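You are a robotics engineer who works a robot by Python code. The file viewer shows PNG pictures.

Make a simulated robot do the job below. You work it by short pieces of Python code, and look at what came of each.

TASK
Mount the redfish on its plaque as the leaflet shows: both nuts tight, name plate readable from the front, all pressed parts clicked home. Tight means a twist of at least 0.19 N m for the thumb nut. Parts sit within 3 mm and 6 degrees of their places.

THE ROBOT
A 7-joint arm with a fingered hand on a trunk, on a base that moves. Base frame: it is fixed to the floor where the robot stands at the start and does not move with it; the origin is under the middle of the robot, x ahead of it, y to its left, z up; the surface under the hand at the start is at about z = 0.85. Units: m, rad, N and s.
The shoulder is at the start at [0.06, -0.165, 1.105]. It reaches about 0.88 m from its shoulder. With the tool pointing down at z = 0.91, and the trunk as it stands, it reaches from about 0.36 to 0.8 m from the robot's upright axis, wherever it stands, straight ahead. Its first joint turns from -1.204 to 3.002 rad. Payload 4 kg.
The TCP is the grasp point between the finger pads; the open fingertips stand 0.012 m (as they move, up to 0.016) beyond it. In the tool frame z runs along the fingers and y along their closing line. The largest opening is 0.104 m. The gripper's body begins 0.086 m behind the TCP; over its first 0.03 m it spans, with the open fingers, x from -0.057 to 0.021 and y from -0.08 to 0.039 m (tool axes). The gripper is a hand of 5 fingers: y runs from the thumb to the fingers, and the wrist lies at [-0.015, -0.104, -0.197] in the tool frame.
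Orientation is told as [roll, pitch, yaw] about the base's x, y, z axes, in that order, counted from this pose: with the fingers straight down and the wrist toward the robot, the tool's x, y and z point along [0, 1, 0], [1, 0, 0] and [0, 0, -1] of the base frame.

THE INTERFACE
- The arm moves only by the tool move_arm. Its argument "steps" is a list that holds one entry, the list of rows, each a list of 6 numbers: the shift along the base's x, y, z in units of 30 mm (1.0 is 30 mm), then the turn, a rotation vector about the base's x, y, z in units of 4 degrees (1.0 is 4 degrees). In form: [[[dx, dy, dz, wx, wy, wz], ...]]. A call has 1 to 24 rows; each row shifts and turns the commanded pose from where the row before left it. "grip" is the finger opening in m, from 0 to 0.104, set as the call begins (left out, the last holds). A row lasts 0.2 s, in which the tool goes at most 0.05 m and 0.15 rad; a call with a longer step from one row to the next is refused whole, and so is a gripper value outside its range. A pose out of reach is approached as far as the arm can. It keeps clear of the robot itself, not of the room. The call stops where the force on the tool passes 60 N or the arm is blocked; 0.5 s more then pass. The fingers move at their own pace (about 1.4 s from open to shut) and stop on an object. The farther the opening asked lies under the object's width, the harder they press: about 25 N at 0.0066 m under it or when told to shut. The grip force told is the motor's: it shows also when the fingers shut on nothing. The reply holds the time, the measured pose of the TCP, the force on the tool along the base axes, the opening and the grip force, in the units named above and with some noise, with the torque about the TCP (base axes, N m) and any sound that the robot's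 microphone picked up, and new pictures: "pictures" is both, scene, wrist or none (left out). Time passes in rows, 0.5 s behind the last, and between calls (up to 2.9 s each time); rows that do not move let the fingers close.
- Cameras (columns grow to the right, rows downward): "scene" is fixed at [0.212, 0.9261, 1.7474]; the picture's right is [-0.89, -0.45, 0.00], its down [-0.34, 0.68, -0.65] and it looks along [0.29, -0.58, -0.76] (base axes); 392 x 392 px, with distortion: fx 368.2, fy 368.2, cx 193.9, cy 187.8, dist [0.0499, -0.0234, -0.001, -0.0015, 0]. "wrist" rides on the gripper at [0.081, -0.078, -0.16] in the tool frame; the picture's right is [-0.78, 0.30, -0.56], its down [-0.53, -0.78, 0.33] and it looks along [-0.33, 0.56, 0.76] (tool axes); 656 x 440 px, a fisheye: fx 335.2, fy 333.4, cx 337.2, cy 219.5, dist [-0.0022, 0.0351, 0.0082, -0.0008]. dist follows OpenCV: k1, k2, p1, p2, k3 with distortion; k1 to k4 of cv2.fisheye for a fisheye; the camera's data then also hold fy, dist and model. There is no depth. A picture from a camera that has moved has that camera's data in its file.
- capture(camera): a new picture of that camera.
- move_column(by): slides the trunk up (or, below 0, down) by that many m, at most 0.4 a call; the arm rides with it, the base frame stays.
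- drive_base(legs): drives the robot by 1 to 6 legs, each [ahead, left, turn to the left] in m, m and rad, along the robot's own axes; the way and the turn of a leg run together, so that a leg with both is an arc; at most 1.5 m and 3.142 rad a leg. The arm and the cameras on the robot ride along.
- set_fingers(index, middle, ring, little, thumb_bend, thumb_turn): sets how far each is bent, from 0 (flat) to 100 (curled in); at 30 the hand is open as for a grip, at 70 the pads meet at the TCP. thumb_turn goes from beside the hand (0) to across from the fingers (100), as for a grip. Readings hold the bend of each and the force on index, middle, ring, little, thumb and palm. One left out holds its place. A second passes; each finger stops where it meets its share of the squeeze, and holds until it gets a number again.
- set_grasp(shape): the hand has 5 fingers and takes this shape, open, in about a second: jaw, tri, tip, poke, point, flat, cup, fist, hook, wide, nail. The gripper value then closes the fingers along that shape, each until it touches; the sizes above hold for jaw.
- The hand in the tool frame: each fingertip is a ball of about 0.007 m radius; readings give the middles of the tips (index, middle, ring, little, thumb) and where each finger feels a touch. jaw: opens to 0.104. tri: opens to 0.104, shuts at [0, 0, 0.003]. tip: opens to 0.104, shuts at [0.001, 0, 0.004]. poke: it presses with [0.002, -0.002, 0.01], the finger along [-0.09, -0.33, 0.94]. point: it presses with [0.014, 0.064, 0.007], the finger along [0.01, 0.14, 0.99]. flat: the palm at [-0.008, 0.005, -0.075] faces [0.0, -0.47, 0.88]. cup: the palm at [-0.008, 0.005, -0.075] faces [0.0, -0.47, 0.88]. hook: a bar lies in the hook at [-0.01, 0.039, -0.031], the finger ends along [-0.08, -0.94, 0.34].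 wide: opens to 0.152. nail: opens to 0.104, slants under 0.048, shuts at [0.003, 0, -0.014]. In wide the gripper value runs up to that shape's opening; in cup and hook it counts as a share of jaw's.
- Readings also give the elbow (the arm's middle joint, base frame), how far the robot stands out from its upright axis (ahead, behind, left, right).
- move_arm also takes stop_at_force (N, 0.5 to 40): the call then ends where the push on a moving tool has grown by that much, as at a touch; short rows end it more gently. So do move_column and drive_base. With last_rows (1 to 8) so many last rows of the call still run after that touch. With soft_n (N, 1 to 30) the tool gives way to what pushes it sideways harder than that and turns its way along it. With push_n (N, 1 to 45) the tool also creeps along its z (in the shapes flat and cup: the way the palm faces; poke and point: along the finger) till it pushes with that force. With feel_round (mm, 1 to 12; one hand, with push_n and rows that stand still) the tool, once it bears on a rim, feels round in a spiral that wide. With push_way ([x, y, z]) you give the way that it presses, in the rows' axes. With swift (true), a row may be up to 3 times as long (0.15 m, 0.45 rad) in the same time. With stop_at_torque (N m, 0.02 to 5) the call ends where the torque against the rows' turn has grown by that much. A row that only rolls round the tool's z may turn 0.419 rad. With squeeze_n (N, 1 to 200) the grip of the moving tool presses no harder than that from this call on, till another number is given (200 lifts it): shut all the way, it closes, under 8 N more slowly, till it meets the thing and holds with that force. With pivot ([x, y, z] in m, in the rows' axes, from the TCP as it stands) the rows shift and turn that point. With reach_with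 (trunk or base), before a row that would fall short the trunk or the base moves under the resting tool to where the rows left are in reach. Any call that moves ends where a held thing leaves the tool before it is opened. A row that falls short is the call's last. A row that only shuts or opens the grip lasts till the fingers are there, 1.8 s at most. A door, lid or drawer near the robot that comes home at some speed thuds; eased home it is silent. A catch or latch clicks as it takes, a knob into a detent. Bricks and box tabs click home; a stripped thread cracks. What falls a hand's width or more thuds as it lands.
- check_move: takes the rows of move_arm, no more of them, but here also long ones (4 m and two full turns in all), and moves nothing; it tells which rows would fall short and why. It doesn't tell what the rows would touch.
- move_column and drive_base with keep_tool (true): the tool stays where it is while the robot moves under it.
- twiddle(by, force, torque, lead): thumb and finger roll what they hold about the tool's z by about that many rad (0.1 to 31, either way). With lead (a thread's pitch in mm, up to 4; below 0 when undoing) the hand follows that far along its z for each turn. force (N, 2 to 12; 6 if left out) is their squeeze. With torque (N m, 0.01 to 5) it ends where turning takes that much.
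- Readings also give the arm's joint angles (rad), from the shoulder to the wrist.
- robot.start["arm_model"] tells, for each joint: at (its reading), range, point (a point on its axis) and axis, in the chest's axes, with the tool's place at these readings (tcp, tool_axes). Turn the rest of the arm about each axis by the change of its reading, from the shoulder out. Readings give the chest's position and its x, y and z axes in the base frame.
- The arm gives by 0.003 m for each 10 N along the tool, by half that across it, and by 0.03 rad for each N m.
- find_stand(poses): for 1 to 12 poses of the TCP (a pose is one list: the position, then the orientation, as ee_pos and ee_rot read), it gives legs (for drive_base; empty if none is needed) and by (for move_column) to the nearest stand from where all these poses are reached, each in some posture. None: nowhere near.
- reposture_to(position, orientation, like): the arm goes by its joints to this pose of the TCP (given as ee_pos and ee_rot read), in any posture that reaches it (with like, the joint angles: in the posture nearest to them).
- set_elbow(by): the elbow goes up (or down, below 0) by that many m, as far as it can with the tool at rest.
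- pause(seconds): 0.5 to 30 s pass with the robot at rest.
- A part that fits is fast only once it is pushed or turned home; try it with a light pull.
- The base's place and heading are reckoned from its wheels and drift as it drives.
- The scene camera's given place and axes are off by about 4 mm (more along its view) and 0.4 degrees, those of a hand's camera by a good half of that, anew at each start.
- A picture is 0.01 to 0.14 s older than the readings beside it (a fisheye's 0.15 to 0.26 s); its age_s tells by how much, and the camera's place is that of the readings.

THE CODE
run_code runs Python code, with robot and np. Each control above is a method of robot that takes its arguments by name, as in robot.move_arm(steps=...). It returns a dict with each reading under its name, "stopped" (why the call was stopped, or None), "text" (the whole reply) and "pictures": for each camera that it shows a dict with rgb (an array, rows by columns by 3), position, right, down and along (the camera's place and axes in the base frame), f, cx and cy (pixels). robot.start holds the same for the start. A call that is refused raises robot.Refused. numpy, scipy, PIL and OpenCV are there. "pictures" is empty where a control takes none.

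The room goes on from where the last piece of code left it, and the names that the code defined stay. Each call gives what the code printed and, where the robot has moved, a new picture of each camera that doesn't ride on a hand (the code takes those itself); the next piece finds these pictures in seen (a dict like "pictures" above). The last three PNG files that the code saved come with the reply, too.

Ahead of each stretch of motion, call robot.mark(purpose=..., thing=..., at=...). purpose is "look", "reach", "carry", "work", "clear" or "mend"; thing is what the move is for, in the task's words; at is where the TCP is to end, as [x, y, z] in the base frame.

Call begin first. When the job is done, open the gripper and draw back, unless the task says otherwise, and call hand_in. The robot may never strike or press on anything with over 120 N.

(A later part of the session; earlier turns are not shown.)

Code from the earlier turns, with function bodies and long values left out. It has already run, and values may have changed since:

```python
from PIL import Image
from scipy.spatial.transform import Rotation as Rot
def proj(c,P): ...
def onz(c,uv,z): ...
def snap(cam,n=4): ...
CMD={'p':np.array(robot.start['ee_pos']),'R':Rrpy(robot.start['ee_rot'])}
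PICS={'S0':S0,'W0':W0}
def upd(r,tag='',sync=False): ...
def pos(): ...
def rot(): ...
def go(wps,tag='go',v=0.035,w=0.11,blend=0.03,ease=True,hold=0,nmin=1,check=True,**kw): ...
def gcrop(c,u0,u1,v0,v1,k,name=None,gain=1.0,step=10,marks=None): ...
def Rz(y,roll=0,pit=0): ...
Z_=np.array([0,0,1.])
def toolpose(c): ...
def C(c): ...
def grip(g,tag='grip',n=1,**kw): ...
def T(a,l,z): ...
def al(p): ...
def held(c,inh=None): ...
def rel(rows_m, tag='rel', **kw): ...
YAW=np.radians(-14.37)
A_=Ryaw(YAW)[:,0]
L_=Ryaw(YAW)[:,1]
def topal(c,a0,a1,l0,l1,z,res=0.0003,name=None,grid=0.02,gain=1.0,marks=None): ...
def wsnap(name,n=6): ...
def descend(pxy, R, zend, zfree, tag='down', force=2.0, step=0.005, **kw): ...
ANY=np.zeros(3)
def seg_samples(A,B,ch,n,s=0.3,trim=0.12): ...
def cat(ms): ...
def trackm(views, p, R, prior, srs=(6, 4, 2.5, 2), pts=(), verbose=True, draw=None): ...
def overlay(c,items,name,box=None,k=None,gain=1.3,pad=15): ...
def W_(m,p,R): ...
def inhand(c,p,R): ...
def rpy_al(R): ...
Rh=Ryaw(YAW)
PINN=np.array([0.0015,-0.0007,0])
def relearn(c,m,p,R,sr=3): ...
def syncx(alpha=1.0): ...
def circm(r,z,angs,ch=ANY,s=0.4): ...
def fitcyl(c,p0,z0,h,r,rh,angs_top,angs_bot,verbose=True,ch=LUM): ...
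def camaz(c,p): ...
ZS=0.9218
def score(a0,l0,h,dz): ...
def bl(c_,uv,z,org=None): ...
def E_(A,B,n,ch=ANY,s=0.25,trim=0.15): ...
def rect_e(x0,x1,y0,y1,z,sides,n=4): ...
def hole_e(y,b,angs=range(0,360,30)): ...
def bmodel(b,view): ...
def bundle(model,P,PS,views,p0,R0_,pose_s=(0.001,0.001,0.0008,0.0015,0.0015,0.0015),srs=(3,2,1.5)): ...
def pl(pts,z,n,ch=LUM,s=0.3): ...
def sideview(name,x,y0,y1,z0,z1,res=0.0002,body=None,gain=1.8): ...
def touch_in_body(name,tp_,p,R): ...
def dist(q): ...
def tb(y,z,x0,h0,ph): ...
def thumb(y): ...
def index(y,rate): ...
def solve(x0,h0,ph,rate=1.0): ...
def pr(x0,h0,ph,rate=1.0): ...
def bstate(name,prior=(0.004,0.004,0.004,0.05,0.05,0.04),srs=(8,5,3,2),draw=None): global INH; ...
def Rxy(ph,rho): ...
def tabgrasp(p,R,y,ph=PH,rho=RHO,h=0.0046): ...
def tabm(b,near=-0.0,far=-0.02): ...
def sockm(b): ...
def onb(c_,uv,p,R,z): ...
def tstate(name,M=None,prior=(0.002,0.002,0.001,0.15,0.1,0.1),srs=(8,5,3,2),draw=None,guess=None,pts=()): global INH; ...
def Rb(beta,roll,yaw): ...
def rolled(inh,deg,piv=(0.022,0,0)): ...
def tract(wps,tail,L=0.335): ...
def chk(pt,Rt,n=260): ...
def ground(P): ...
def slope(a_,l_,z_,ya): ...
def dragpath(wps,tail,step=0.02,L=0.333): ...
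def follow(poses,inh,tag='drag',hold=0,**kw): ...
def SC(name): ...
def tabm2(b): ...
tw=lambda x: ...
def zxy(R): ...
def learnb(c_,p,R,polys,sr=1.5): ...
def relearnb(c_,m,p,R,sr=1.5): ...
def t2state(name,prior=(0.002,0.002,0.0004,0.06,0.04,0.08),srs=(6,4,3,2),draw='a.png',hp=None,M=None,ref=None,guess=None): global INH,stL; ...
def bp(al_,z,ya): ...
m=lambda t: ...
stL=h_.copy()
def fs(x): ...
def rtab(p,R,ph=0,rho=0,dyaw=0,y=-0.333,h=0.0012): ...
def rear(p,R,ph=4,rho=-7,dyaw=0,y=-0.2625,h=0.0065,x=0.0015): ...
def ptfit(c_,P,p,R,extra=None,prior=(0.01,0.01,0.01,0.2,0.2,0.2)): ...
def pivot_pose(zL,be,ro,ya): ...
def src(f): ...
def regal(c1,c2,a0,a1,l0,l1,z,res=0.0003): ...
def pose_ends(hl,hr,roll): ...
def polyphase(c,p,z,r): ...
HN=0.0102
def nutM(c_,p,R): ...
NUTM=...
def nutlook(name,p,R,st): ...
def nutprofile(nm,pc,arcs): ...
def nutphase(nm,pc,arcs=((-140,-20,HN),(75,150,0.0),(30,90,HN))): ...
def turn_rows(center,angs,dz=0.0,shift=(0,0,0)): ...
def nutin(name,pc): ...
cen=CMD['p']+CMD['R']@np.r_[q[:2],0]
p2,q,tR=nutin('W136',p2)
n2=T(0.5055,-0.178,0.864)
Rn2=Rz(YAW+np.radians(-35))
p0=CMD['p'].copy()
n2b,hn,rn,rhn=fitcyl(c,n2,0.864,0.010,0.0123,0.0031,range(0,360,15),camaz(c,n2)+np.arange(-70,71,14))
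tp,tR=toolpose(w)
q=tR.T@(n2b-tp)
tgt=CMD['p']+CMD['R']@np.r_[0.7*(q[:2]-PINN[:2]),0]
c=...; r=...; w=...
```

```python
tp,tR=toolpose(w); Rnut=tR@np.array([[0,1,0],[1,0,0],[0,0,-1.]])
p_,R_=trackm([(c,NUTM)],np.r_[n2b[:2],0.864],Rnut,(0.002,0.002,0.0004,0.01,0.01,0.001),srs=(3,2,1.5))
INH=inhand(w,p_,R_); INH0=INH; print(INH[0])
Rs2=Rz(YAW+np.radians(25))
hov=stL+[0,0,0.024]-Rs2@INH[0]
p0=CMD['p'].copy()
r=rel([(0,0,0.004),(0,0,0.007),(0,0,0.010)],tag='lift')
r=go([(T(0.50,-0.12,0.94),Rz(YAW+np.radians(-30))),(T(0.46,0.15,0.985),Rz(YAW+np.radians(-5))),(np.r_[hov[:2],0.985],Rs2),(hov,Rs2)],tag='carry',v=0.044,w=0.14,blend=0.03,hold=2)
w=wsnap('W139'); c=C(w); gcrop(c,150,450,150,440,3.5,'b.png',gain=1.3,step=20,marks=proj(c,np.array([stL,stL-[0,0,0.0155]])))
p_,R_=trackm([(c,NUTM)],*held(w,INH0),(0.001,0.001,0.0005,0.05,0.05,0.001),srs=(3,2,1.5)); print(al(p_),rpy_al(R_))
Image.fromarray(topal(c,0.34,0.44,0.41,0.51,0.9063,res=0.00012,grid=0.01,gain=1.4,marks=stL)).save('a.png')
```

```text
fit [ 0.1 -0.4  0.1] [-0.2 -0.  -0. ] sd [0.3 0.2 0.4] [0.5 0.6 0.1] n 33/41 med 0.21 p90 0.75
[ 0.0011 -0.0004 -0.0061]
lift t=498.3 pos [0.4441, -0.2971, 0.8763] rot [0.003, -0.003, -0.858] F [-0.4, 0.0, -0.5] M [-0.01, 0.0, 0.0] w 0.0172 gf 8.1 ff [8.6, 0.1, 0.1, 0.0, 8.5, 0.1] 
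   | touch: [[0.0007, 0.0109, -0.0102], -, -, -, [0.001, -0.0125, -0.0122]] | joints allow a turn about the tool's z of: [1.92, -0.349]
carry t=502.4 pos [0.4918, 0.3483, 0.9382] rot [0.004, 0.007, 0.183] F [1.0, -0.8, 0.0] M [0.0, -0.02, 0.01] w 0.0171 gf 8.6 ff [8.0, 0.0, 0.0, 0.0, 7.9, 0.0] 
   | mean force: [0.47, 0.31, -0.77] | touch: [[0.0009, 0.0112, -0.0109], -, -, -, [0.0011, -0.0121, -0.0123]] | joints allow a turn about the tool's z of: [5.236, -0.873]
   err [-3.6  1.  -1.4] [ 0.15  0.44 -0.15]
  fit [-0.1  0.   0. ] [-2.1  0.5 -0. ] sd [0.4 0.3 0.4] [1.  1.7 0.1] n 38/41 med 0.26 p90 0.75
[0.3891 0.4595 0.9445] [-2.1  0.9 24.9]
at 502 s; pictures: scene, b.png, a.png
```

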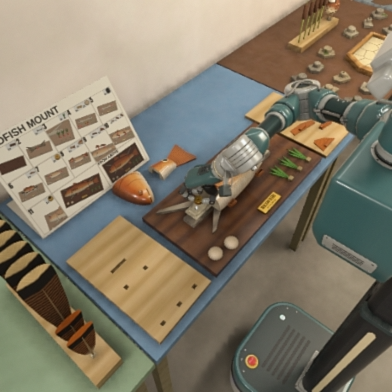

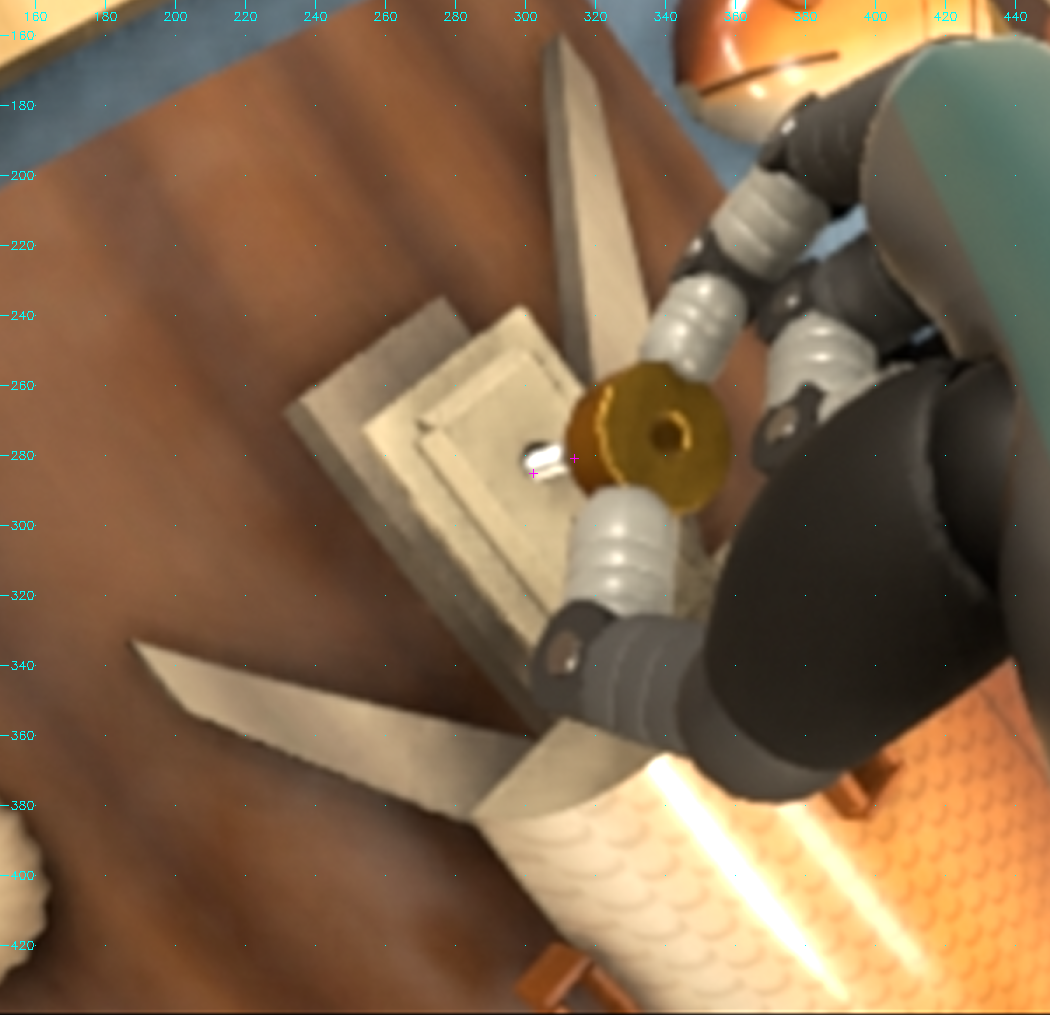

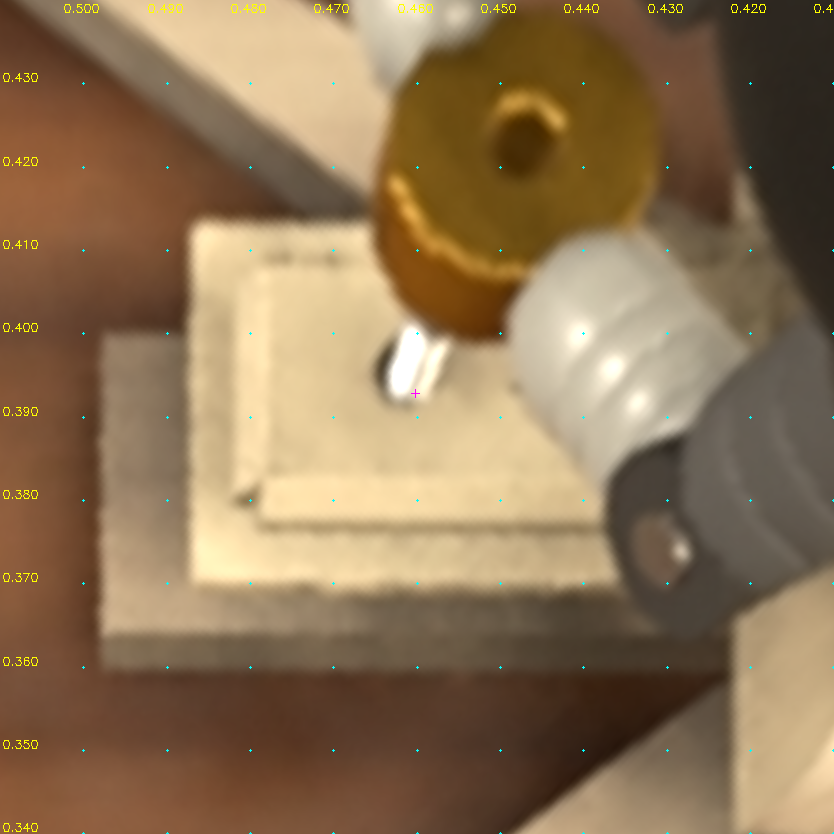

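```python
INH=inhand(w,p_,R_)
stL2=onz(c,proj(c,T(0.3948,0.4603,0.9063)),0.9083); print(al(stL2))
def pl(a,l,z0,z): return al(onz(c,proj(c,T(a,l,z0)),z)-stL2)
zf_=0.9009
f1=pl(0.3697,0.4872,0.9063,zf_); f2=pl(0.4135,0.4872,0.9063,zf_); f3=pl(0.3694,0.44,0.9063,zf_); f4=pl(0.4135,0.468,0.9063,zf_); print(f1,f2,f3)
def mid(a,b,t): return a+(b-a)*t
TABL=cat([seg_samples(mid(f1,f2,0.1),mid(f1,f2,0.9),ANY,8),seg_samples(mid(f1,f3,0.08),mid(f1,f3,0.55),ANY,6),seg_samples(mid(f2,f4,0.15),mid(f2,f4,0.6),ANY,3)])
TABL=relearn(c,TABL,stL2,Rh,sr=2.0)
syncx(0.7)
d=stL2-p_; d[2]=ZS+0.005-p_[2]; tp,tR=toolpose(w)
r=go([(tp+d,Rs2)],tag='align',v=0.008,w=0.05,hold=2)
w=wsnap('W140'); c=C(w)
p_,R_=trackm([(c,NUTM)],*held(w,INH0),(0.001,0.001,0.0005,0.05,0.05,0.001),srs=(3,2,1.5))
h_,_=trackm([(c,TABL)],stL2,Rh,(0.002,0.002,0.0006,0.001,0.001,0.001),srs=(4,2.5,2))
print('nut-stud',al(p_-h_)*1e3,al(h_))
overlay(c,[W_(NUTM,p_,R_),W_(TABL,h_,Rh)],'a.png',box=(240,390,220,350),k=7);
```

```text
[0.3937 0.4607 0.9083]
[-0.0217  0.0262 -0.0074] [ 0.0233  0.0262 -0.0074] [-0.022  -0.0223 -0.0074]
align t=503.7 pos [0.4987, 0.3485, 0.9213] rot [0.0, -0.005, 0.184] F [0.7, -0.9, 0.1] M [0.01, -0.01, -0.02] w 0.0171 gf 7.6 ff [7.9, 0.1, 0.1, 0.0, 8.0, 0.0] 
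   | mean force: [-0.02, -0.2, -0.56] | touch: [[0.0005, 0.0108, -0.0113], -, -, -, [0.0011, -0.0118, -0.0125]] | joints allow a turn about the tool's z of: [5.236, -0.873]
   err [2.3 1.  0.6] [ 0.05 -0.28 -0.09]
  fit [ 0.1 -0.  -0.1] [-1.8 -0.5  0. ] sd [0.4 0.3 0.4] [1.  1.7 0.1] n 37/41 med 0.20 p90 0.56
  fit [-0.7  1.3 -0.1] [0. 0. 0.] sd [0.3 0.1 0.5] [0.1 0.1 0.1] n 17/17 med 0.20 p90 0.88
nut-stud [ 1.6982  0.2402 19.3558] [0.393  0.4619 0.9082]
at 504 s; pictures: scene, a.png
```

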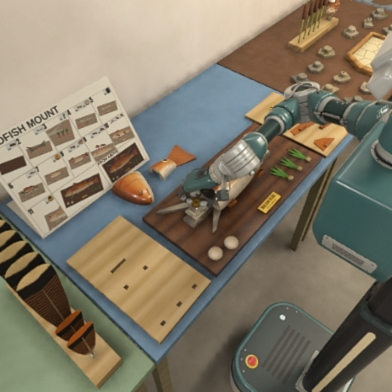

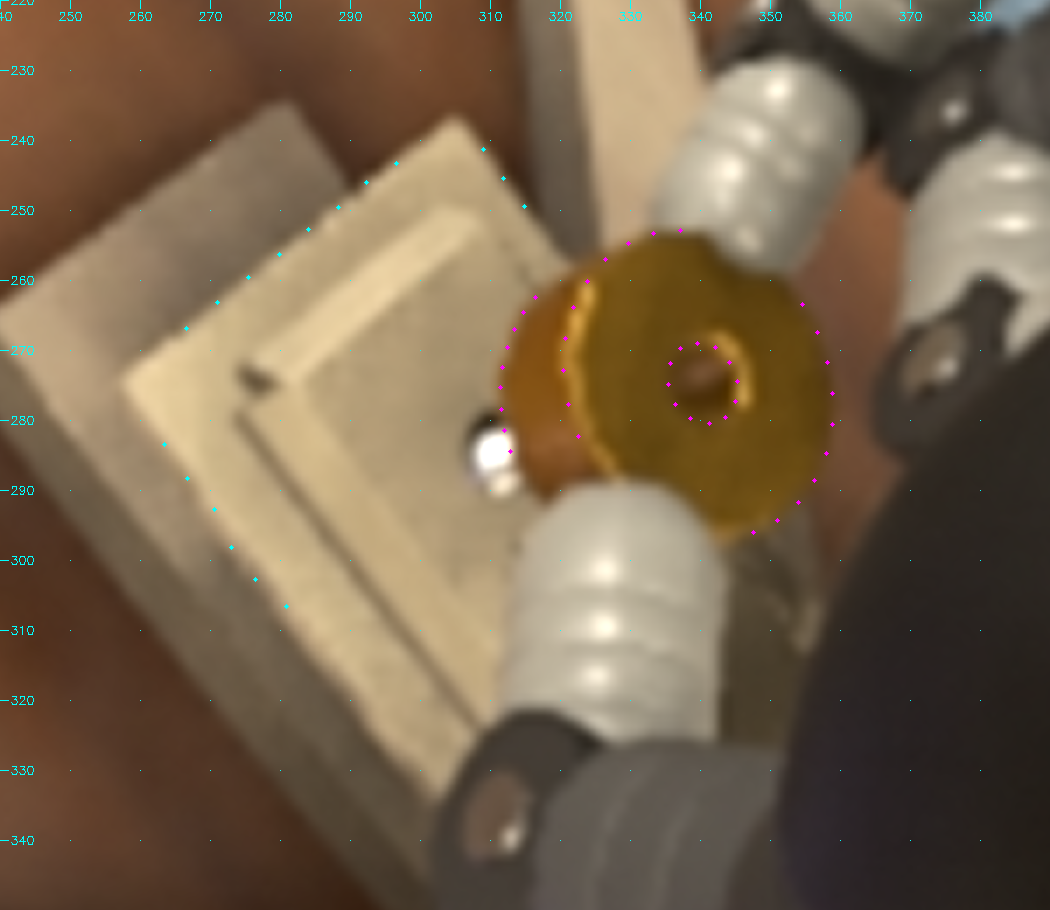

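```python
INH=inhand(w,p_,R_); syncx(1.0)
d=h_-p_; d[2]=0
tgt=CMD['p']+d
r=descend(tgt,Rs2,0.9125-0.006-0.004,CMD['p'][2]-0.002,force=2.0,step=0.0025)
print('nut bottom',al(pos()+rot()@INH[0]))
w=wsnap('W141'); c=C(w)
p_,R_=trackm([(c,NUTM)],*held(w,INH0),(0.001,0.001,0.0005,0.05,0.05,0.001),srs=(3,2,1.5))
h_,_=trackm([(c,TABL)],h_,Rh,(0.002,0.002,0.0006,0.001,0.001,0.001),srs=(4,2.5,2))
print('nut-stud',al(p_-h_)*1e3,al(h_),rpy_al(R_))
overlay(c,[W_(NUTM,p_,R_),W_(TABL,h_,Rh)],'a.png',box=(240,390,220,350),k=7);
```

```text
down t=505.1 pos [0.4959, 0.3482, 0.9142] rot [0.0, -0.005, 0.184] F [1.0, -1.8, -1.0] M [0.01, 0.01, 0.01] w 0.0171 gf 8.0 ff [8.2, 0.0, 0.1, 0.0, 7.8, 0.0] STOP:stopped in row 4: the force on the tool changed by as much as was asked; the commanded pose now lies on the row's line, as far along as the tool got
   | touch: [[0.001, 0.011, -0.0108], -, -, -, [-0.0003, -0.0123, -0.0122]] | joints allow a turn about the tool's z of: [5.236, -0.873] | stopped in row 4: the force on the tool changed by as much as was asked; the commanded pose now lies on the row's line, as far along as the tool got
nut bottom [0.3932 0.4612 0.9202]
  fit [-0.  -0.1 -0. ] [0.6 0.1 0. ] sd [0.4 0.3 0.4] [1.3 1.8 0.1] n 30/41 med 0.22 p90 0.50
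  fit [-0.7 -1.5  0. ] [ 0. -0. -0.] sd [0.3 0.1 0.5] [0.1 0.1 0.1] n 17/17 med 0.14 p90 0.51
nut-stud [ 0.0107  0.7743 12.2254] [0.3922 0.4605 0.9083] [ 0.5 -0.2 24.9]
at 505 s; pictures: scene, a.png
```

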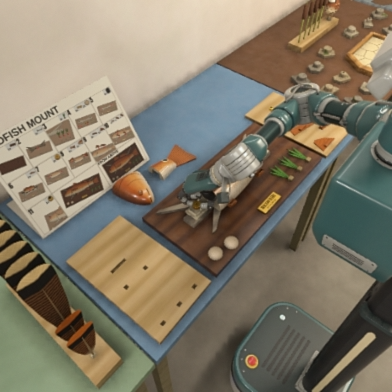

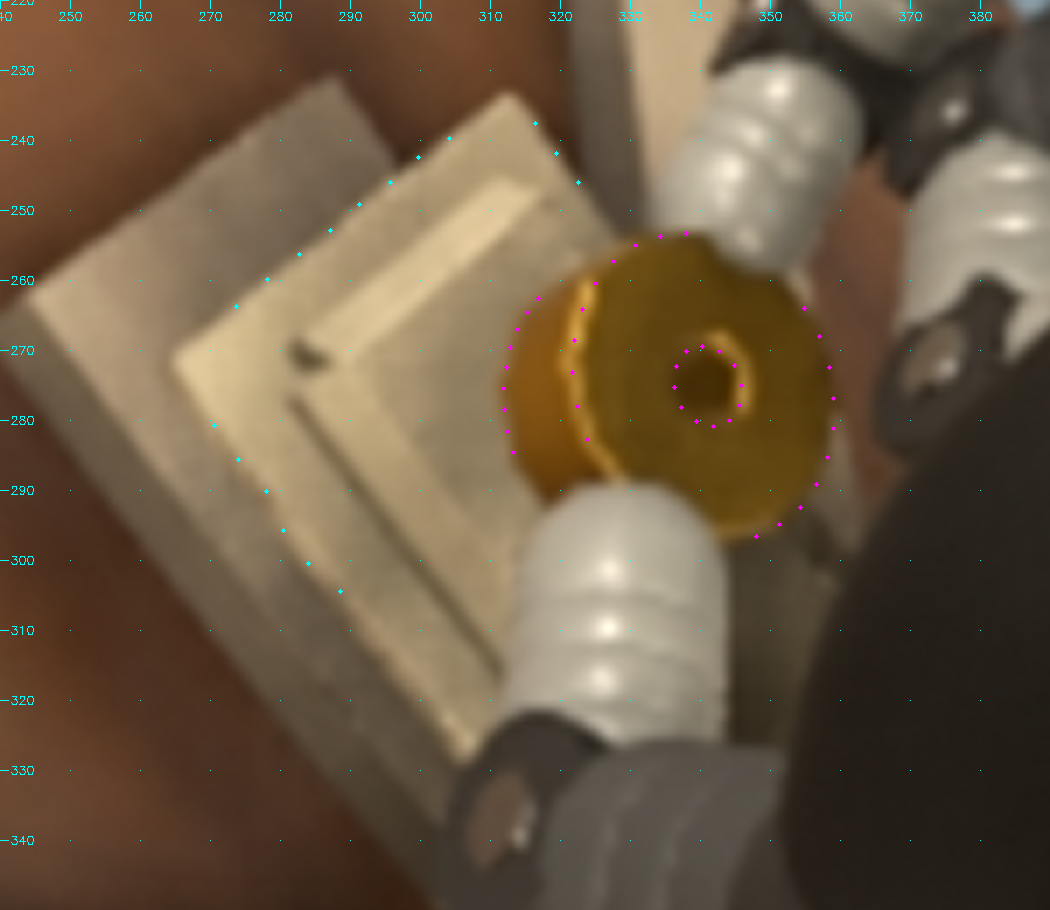

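```python
r=rel([-0.0005*L_+0.0002*A_-0.0007*Z_,-0.0004*L_+0.0001*A_-0.0015*Z_]+[(0,0,-0.002)]*5,tag='down',stop_at_force=2.8)
print('nut bottom',al(pos()+rot()@INH[0]))
w=wsnap('W142'); c=C(w)
p_,R_=trackm([(c,NUTM)],*held(w,INH0),(0.001,0.001,0.0005,0.05,0.05,0.001),srs=(3,2,1.5))
h_,_=trackm([(c,TABL)],h_,Rh,(0.002,0.002,0.0006,0.001,0.001,0.001),srs=(4,2.5,2))
print('nut-stud',al(p_-h_)*1e3,al(h_),rpy_al(R_))
overlay(c,[W_(NUTM,p_,R_),W_(TABL,h_,Rh)],'a.png',box=(240,390,220,350),k=7);
```

```text
down t=506.9 pos [0.4959, 0.348, 0.9064] rot [0.0, -0.005, 0.184] F [0.0, 0.3, 1.0] M [-0.03, 0.01, 0.03] w 0.0171 gf 8.0 ff [8.2, 0.0, 0.1, 0.0, 8.8, 0.0] STOP:stopped in row 7: the force on the tool changed by as much as was asked; the commanded pose now lies on the row's line, as far along as the tool got
   | touch: [[0.0007, 0.0112, -0.0115], -, -, -, [-0.0004, -0.0114, -0.0116]] | joints allow a turn about the tool's z of: [5.236, -0.873] | stopped in row 7: the force on the tool changed by as much as was asked; the commanded pose now lies on the row's line, as far along as the tool got
nut bottom [0.3933 0.461  0.9124]
  fit [ 0.1 -0.2 -0.1] [-0.5 -0.3  0. ] sd [0.4 0.3 0.4] [1.4 1.7 0.1] n 32/41 med 0.26 p90 0.81
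  fit [ 0.1  0.6 -0.3] [-0.  0.  0.] sd [0.4 0.1 0.5] [0.1 0.1 0.1] n 15/17 med 0.25 p90 0.46
nut-stud [ 0.2684 -0.001   4.3267] [0.3923 0.4611 0.908 ] [-0.6 -0.5 25. ]
at 507 s; pictures: scene, a.png
```

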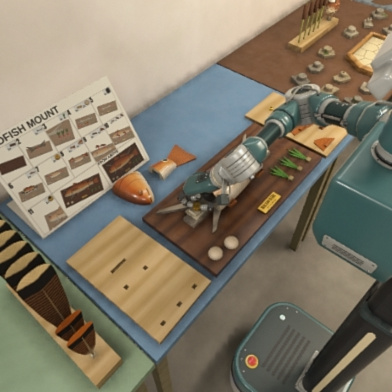

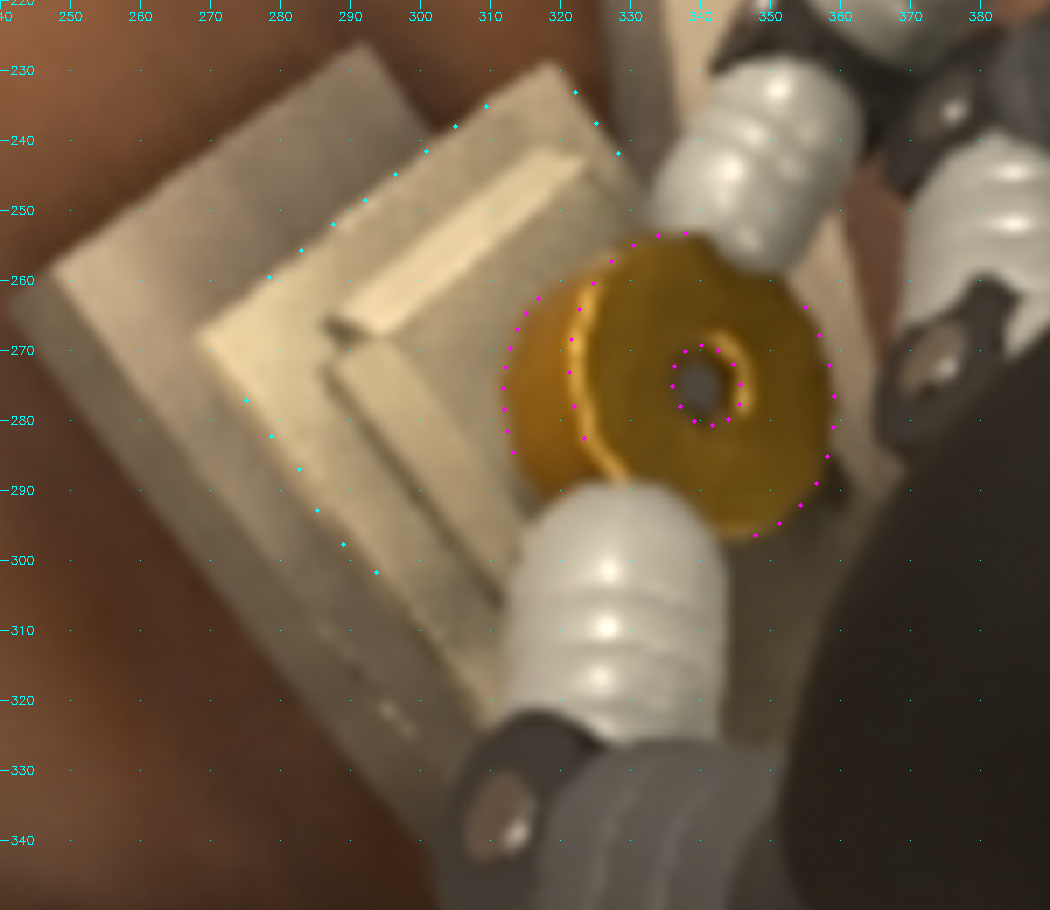

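```python
robot.mark(purpose="work",thing="thumb nut",at=[float(x) for x in pos()-[0,0,0.003]])
stL=np.r_[h_[:2],ZS]
r=robot.twiddle(by=13.5,force=6,torque=0.12,lead=0.9); upd(r,'twiddle',sync=True)
w,c,p_,R_=nutlook('W143',p_-[0,0,0.003],R_,stL)
```

```text
twiddle t=556.5 pos [0.4966, 0.3475, 0.9042] rot [-0.009, 0.001, 0.185] F [-0.9, 0.0, -1.2] M [0.02, 0.02, 0.01] w 0.0237 gf 0.0 ff [0.0, 0.0, 0.0, 0.0, 0.1, 0.1] 
   | fingers rolled: 13.491 | strokes: 25
  fit [ 0.1 -0.2  1. ] [-0.2  0.1  0. ] sd [0.3 0.3 0.6] [1.2 1.5 0.1] n 34/41 med 0.18 p90 0.63
[0.3927 0.4609 0.9103] [-0.8 -0.4 25. ]
at 557 s; pictures: scene, a.png
```

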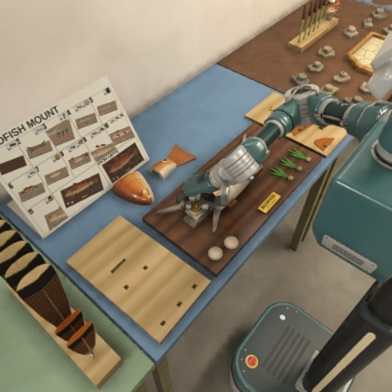

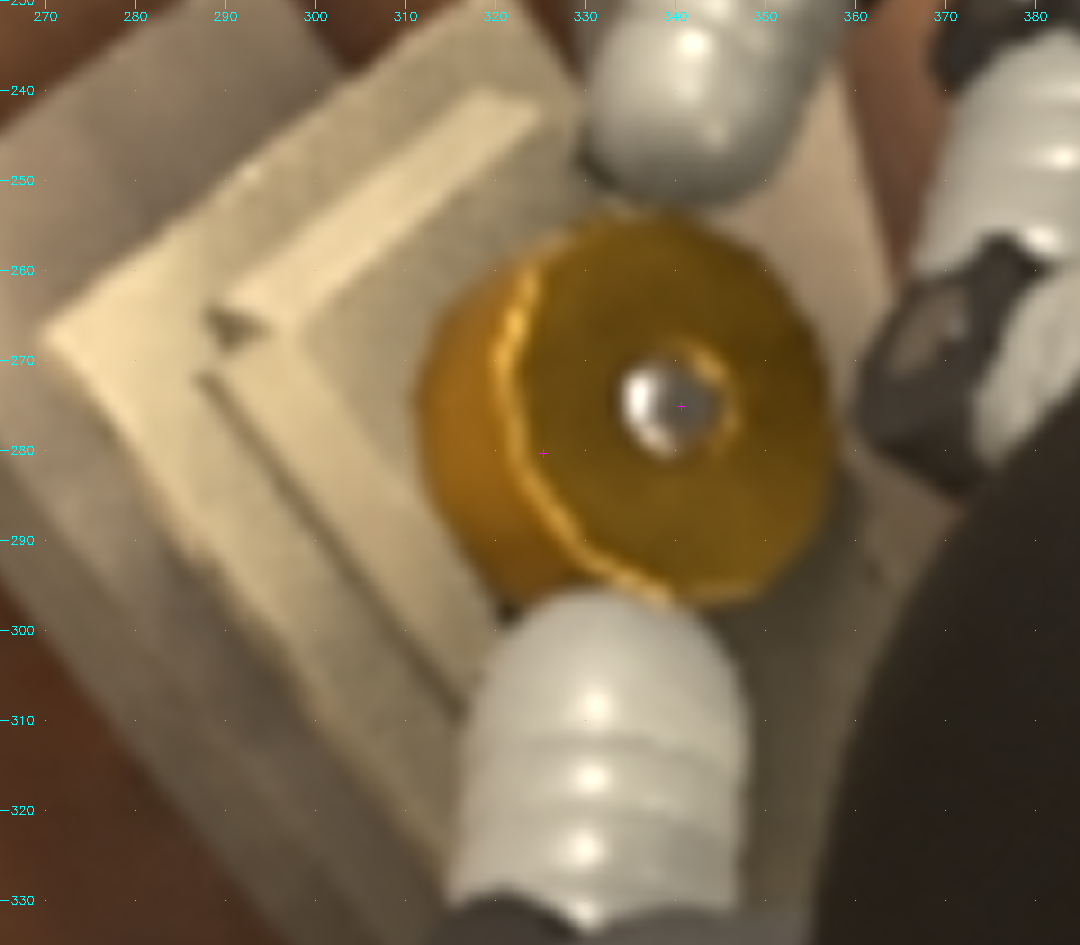

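```python
r=robot.twiddle(by=13.5,force=6,torque=0.2,lead=0.5); upd(r,'twiddle',sync=True)
w,c,p_,R_=nutlook('W144',p_-[0,0,0.002],R_,stL)
tp,tR=toolpose(w); print('in tool',tR.T@(p_-tp)); nutphase('W144',p_,((-175,-5,HN),(75,200,0.0)))
```

```text
twiddle t=608.6 pos [0.4974, 0.3514, 0.919] rot [0.01, -0.018, -2.484] F [-0.8, 0.8, -0.3] M [0.02, -0.01, 0.0] w 0.0002 gf 9.3 ff [0.0, 0.0, 0.0, 0.0, 0.0, 0.1] STOP:the grip shut on nothing
   | mean force: [0.16, -0.28, -0.06] | fingers rolled: 10.402 | strokes: 17 | stopped: the grip shut on nothing
  fit [ 0.2 -0.  -1.6] [-0.7 -0.6 -0. ] sd [0.5 0.3 0.7] [1.7 1.5 0.1] n 12/41 med 0.31 p90 1.48
[0.3929 0.4609 0.9067] [-1.5 -1.1 25. ]
in tool [0.0014 0.0039 0.0129]
W144  | amp 0.50 phase 19.1 rms 0.61 | amp 0.18 phase 16.9 rms 0.28
at 609 s; pictures: scene, a.png
```

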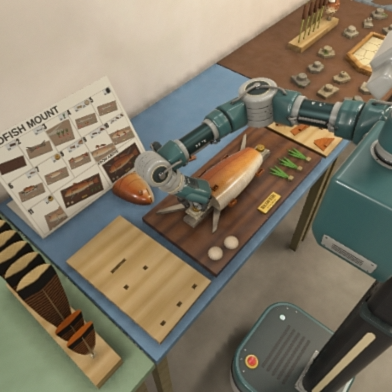

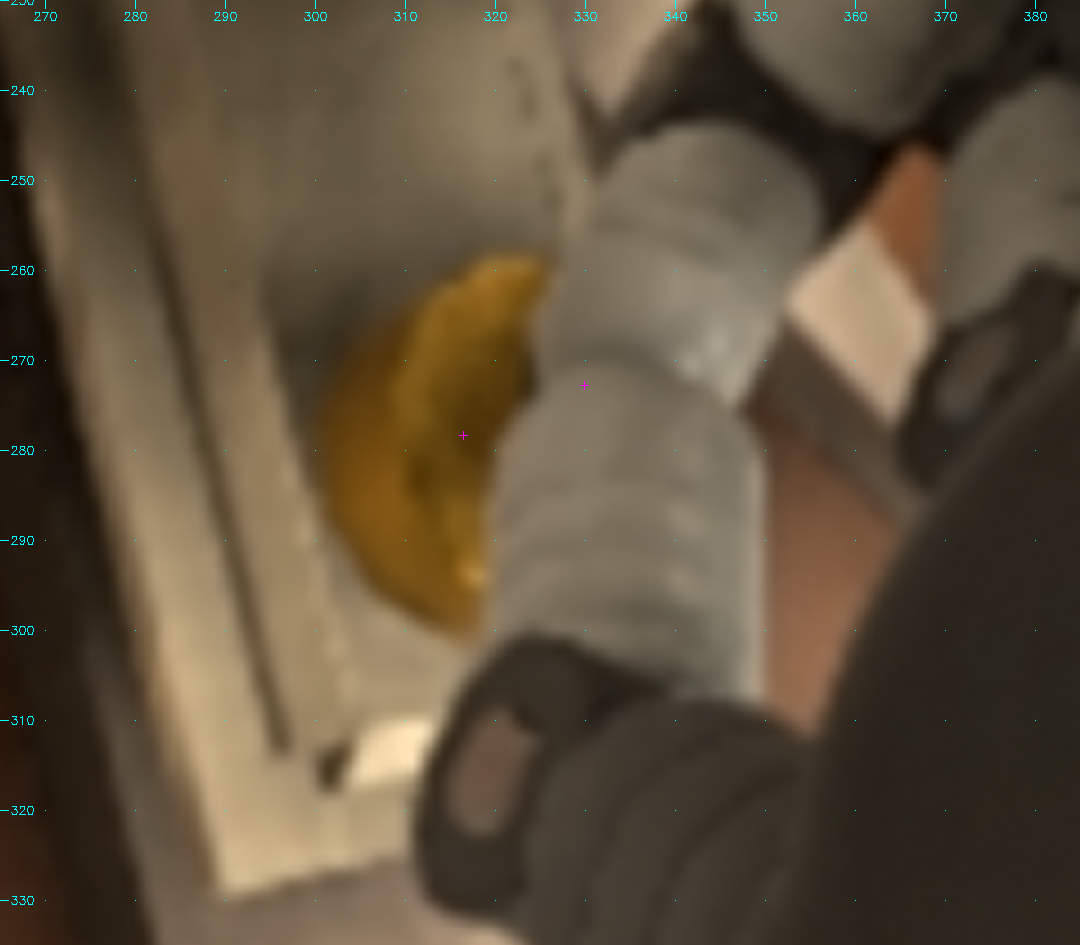

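```python
print(r['text'])
PICS['S144']=snap('scene',8)
gcrop(c,0,656,0,440,2,'a.png',gain=1.4,step=20)
i1=gcrop(PICS['S127'],130,330,110,290,4,gain=1.1,step=20); i2=gcrop(PICS['S144'],130,330,110,290,4,gain=1.1,step=20)
Image.fromarray(np.hstack([i1,i2])).save('b.png')
```

```text
t: 608.6
ee_pos: [0.4974, 0.3514, 0.919]
ee_rot: [0.01, -0.018, -2.484]
ft_force: [-0.8, 0.8, -0.3]
mean force: [0.16, -0.28, -0.06]
moment: [0.02, -0.01, 0.0]
gripper_width: 0.0002
finger_force: 9.3
shape: nail
bend: [77.0, 100.0, 100.0, 100.0, 51.0, 100.0]
finger forces: [0.0, 0.0, 0.0, 0.0, 0.0, 0.1]
fingertips: [[0.0045, 0.0021, -0.0135], [-0.0087, -0.0013, -0.0593], [-0.0257, -0.0053, -0.0648], [-0.037, -0.0056, -0.0711], [0.0029, -0.0071, -0.015]]
joint angles: [1.41, -0.051, -1.71, 1.286, -1.4, 1.998, 0.497]
elbow: [0.4132, 0.1584, 1.1718]
trunk travel left (down, up): [-0.723, 0.187]
robot x, y, heading: [0.0592, 0.3798, -0.244]
stands out: [0.533, 0.24, 0.24, 0.24]
chest position: [0.0619, 0.3775, 1.229]
chest axes: [[0.9701, -0.2429, -0.0029], [0.2429, 0.9701, 0.0004], [0.0027, -0.0011, 1.0]]
fingers rolled: 10.402
strokes: 17
stopped: the grip shut on nothing
at 609 s; pictures: a.png, b.png
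```

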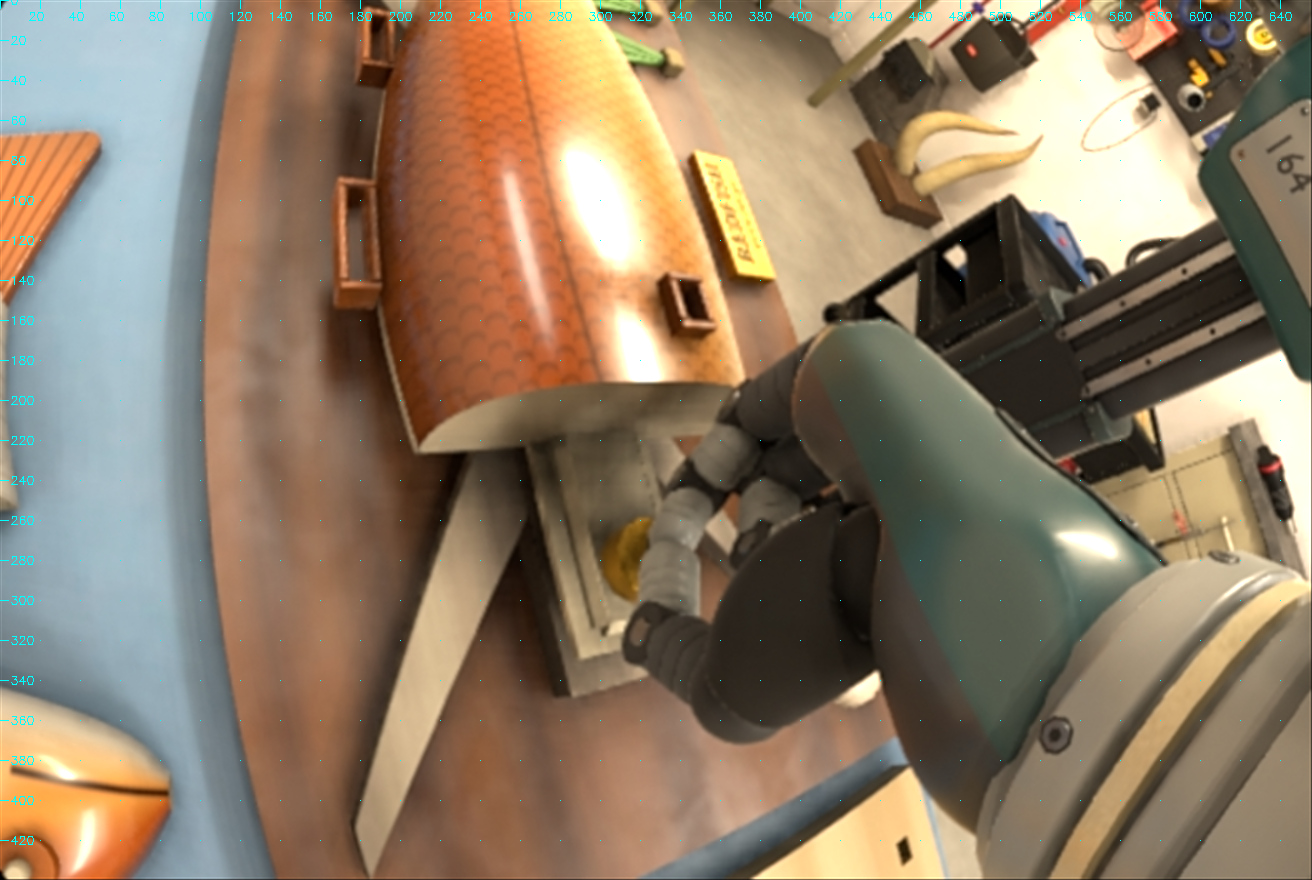

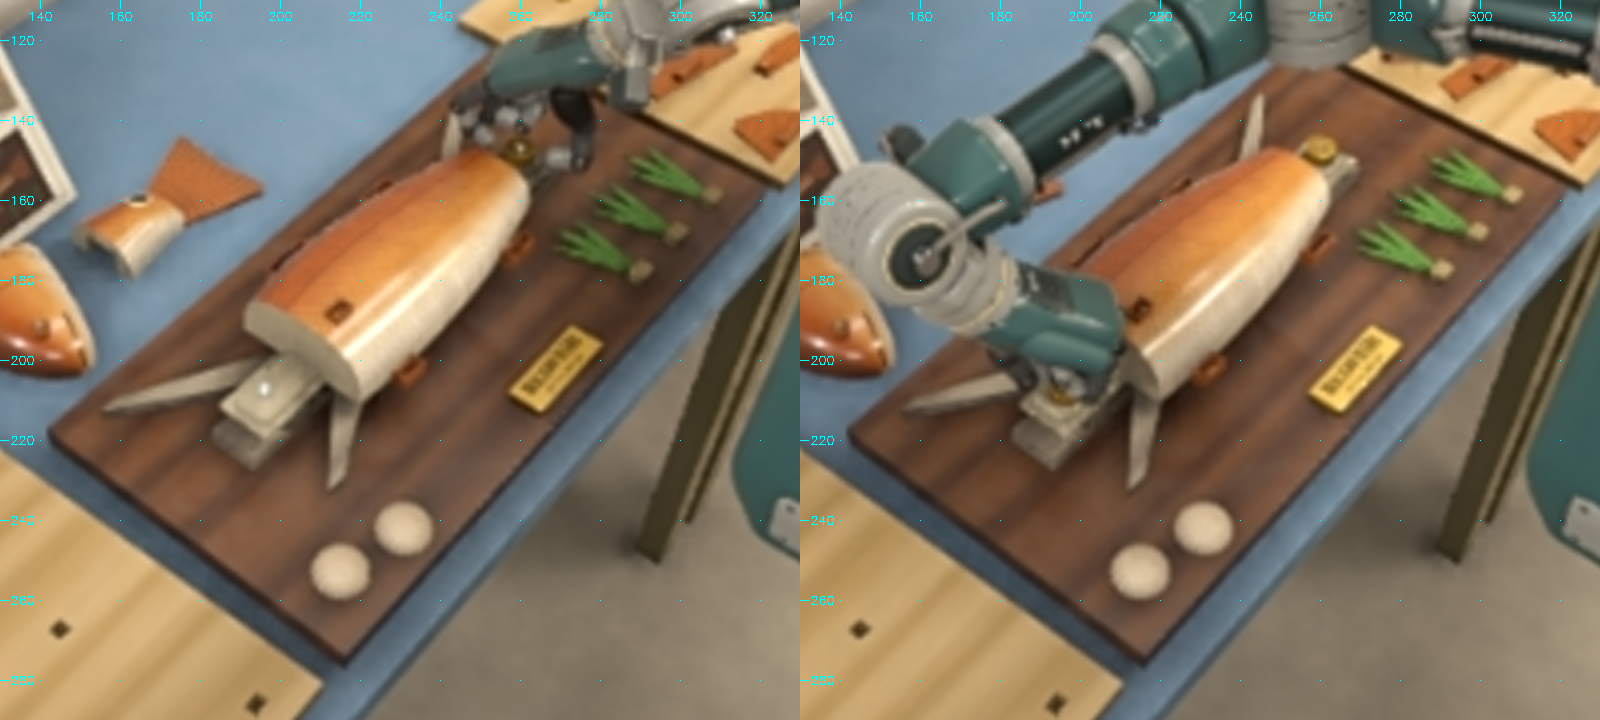

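```python
nutc=np.r_[stL[:2],0.9083]
Rg=Rz(YAW+np.radians(28)); want=np.array([0.0016,-0.0006,-0.0040]); pg=nutc-Rg@want
robot.mark(purpose="mend",thing="thumb nut",at=[float(x) for x in pg])
syncx(1.0); p0=CMD['p'].copy(); Rc0=CMD['R'].copy()
wv=Rot.from_matrix(Rg@Rc0.T).as_rotvec(); print(wv)
fr=np.r_[0,0.4,0.8,np.ones(17),0.8,0.5,0.2]; fr=fr/fr.sum()
zz=np.r_[0.010,0.008,0.004,np.zeros(15),-0.002,-0.004,-0.005,-0.004,-0.002]
rows=[np.r_[(pg-p0)[:2]*f,z,wv*f] for f,z in zip(fr,zz)]+[np.zeros(6)]
print(np.abs(np.array(rows)).max(0))
t=robot.check_move(steps=[[[float(x) for x in np.r_[r_[:3]/0.03,r_[3:]/np.radians(4)]] for r_ in rows]])['text']; print(t)
assert t.startswith('every')
r=rel(rows,tag='turn back',grip=0.033)
r=rel([(0,0,0)],tag='hold')
p2,q,tR=nutin('W145',nutc)
```

```text
[0.0146 0.0228 2.723 ]
[0.0001 0.0002 0.01   0.0007 0.0012 0.1382]
every row is in reach
fingertips at the last pose, as now bent (base frame): [[0.496, 0.352, 0.939], [0.494, 0.338, 0.984], [0.495, 0.322, 0.99], [0.497, 0.31, 0.996], [0.486, 0.349, 0.94]]
turn back t=613.7 pos [0.4939, 0.3475, 0.9235] rot [-0.004, -0.002, 0.24] F [-0.3, -0.3, 0.1] M [-0.02, 0.01, 0.01] w 0.0334 gf 0.0 ff [0.1, 0.0, 0.0, 0.1, 0.0, 0.0] 
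   | joints allow a turn about the tool's z of: [5.236, -0.873]
hold t=614.0 pos [0.4938, 0.3476, 0.9236] rot [-0.003, -0.001, 0.239] F [-0.5, -0.1, 0.4] M [-0.01, 0.0, 0.01] w 0.0334 gf 0.0 ff [0.0, 0.1, 0.0, 0.1, 0.1, 0.1] 
   | mean force: [-0.22, -0.16, -0.09] | joints allow a turn about the tool's z of: [5.236, -0.873]
nut [0.3918 0.4618 0.9083] in tool [0.0023 0.0011 0.0159]
at 614 s; pictures: scene, a.png
```

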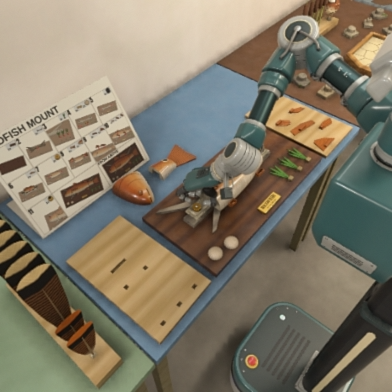

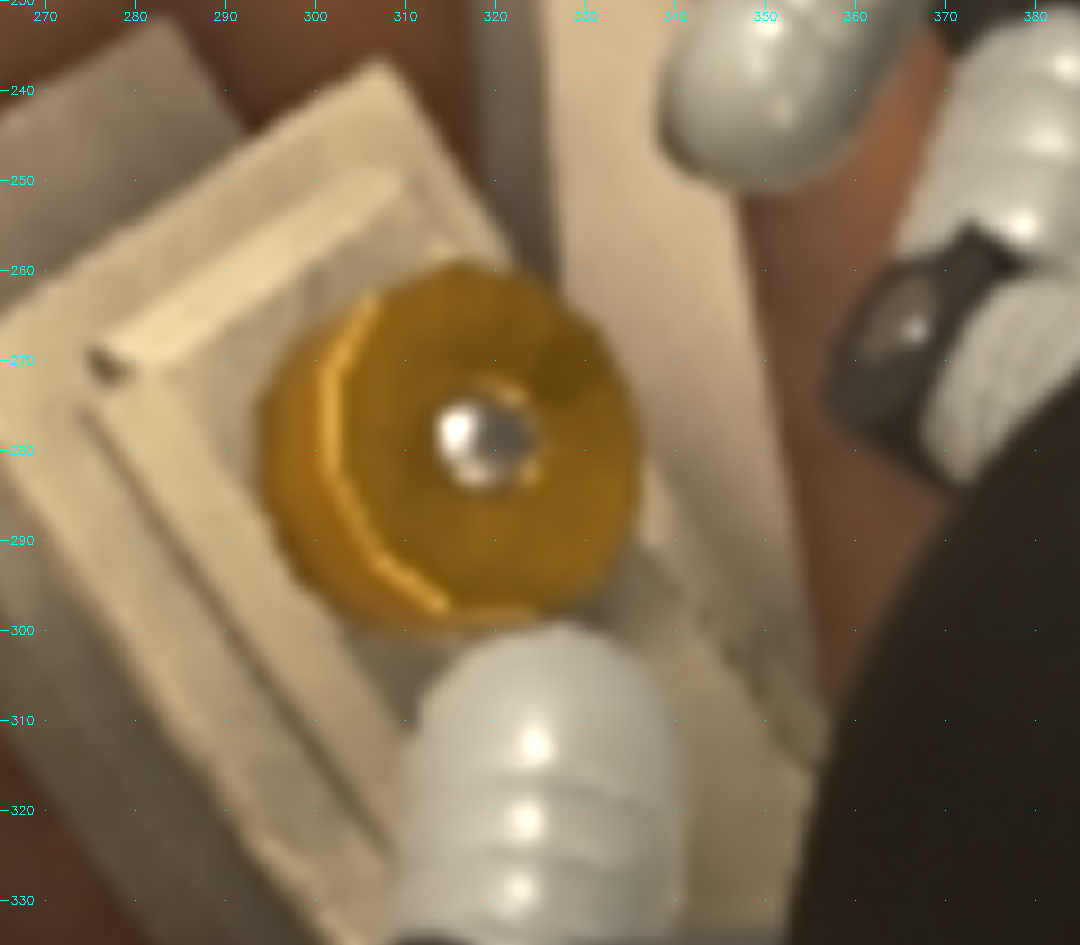

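```python
robot.mark(purpose="work",thing="thumb nut",at=[float(x) for x in pg])
syncx(1.0); d=tR@(q-want); tgt=CMD['p']+d
r=descend(tgt,Rg,tgt[2],tgt[2]+0.012,force=3.0,step=0.004)
p2,q,tR=nutin('W146',p2)
if not r['stopped'] and np.linalg.norm((q-want)[:2])<0.0018:
    r=grip(0.0,squeeze_n=200,n=3); print(r['fingertips'])
    p2,q,tR=nutin('W147',p2); nutphase('W147',p2)
```

```text
down t=615.6 pos [0.4957, 0.3492, 0.9048] rot [-0.003, -0.001, 0.239] F [0.2, 0.6, -0.2] M [-0.04, 0.01, -0.01] w 0.0334 gf 0.1 ff [0.0, 0.0, 0.0, 0.0, 0.0, 0.1] 
   | joints allow a turn about the tool's z of: [5.236, -0.873]
nut [0.394  0.4617 0.9083] in tool [ 0.0005  0.001  -0.0032]
at 616 s; pictures: scene, a.png
```

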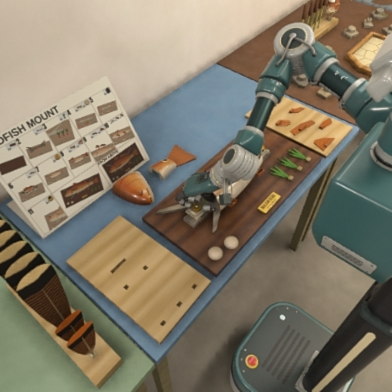

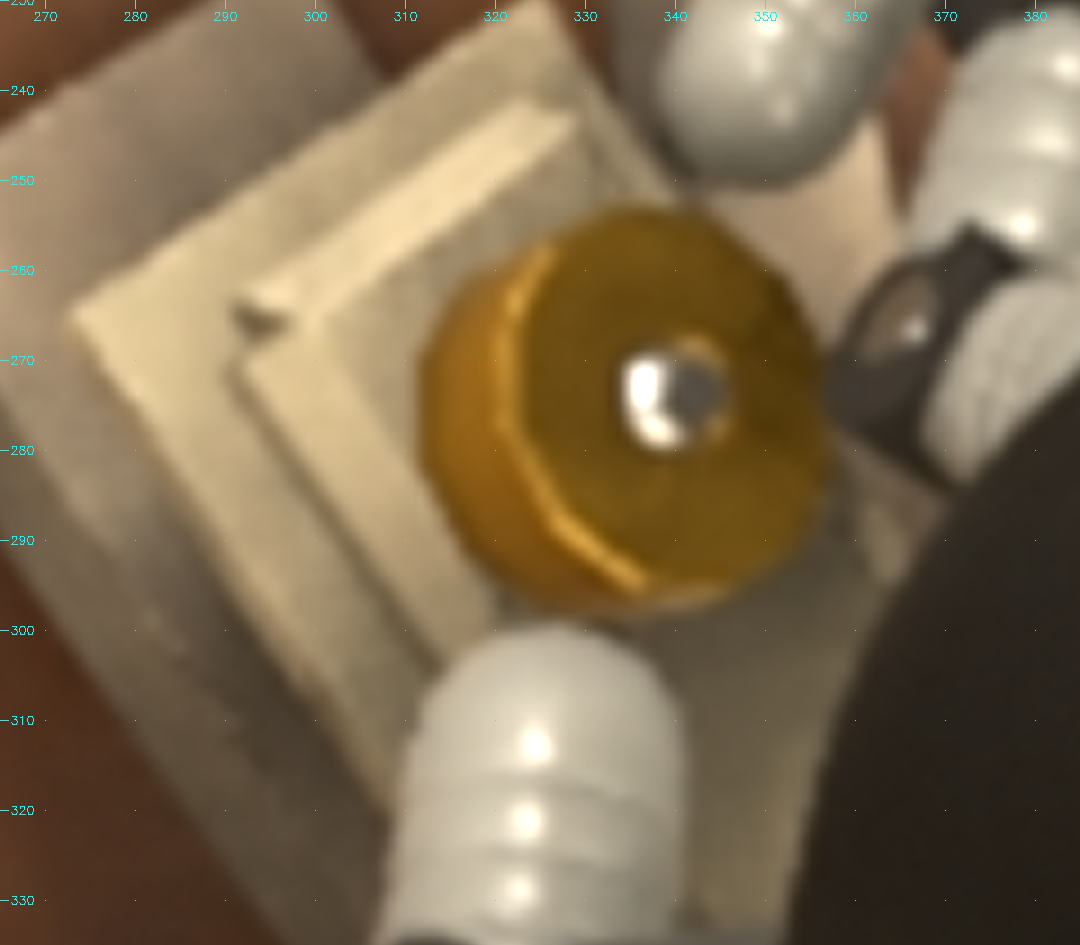

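```python
d=tR@(q-want)
r=rel([d/2,d/2],tag='centre',grip=0.029)
r=grip(0.0,squeeze_n=200,n=2); print(r['fingertips'])
p2,q,tR=nutin('W147',p2); nutphase('W147',p2)
syncx(0.5); cen=CMD['p']+CMD['R']@np.r_[q[:2],0]
r=rel(turn_rows(cen,[-0.035]*16),tag='tighten',stop_at_torque=0.28); print(r['fingertips'])
p2,q,tR=nutin('W148',p2); nutphase('W148',p2)
```

```text
centre t=616.7 pos [0.4979, 0.3475, 0.9036] rot [-0.003, -0.001, 0.239] F [0.4, 0.2, -0.1] M [0.0, -0.01, 0.01] w 0.0292 gf 0.1 ff [0.1, 0.0, 0.0, 0.0, 0.1, 0.0] 
   | joints allow a turn about the tool's z of: [5.236, -0.873]
grip t=618.2 pos [0.4969, 0.3466, 0.9048] rot [0.008, 0.002, 0.243] F [-2.6, -1.9, 1.3] M [0.02, 0.0, 0.07] w 0.0183 gf 25.1 ff [15.4, 0.0, 0.0, 0.0, 18.4, 0.1] 
   | mean force: [-0.88, -0.97, 0.57] | touch: [[0.003, 0.011, -0.0105], -, -, -, [0.0053, -0.0136, -0.0098]] | joints allow a turn about the tool's z of: [5.236, -0.873]
[[0.0039, 0.0162, -0.0123], [-0.009, -0.0034, -0.0537], [-0.0249, -0.0074, -0.062], [-0.0357, -0.0074, -0.0676], [0.0036, -0.0177, -0.0145]]
nut [0.3931 0.4606 0.9083] in tool [ 0.0024 -0.0001 -0.0035]
W147  | amp 0.21 phase 8.2 rms 0.23 | amp 0.13 phase 3.8 rms 0.03 | amp 0.13 phase 25.3 rms 0.07
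tighten t=622.4 pos [0.5001, 0.3437, 0.9097] rot [0.003, -0.003, -0.326] F [0.8, -6.3, 14.1] M [0.22, -0.02, 0.05] w 0.0016 gf 5.2 ff [13.1, 0.0, 0.0, 0.0, 0.1, 0.0] 
   | touch: [[0.0041, -0.0026, -0.0114], -, -, -, -] | joints allow a turn about the tool's z of: [4.712, -1.571]
[[0.0046, 0.0028, -0.0173], [-0.0093, -0.0034, -0.0568], [-0.0249, -0.0045, -0.0637], [-0.0372, -0.0057, -0.0694], [-0.0028, -0.0061, -0.0192]]
nut [0.3937 0.4615 0.9084] in tool [ 0.0038 -0.0046  0.0019]
W148  | amp 0.11 phase 15.3 rms 0.42 | amp 0.14 phase 6.1 rms 0.06 | amp 0.11 phase 2.6 rms 0.07
at 622 s; pictures: scene, a.png
```

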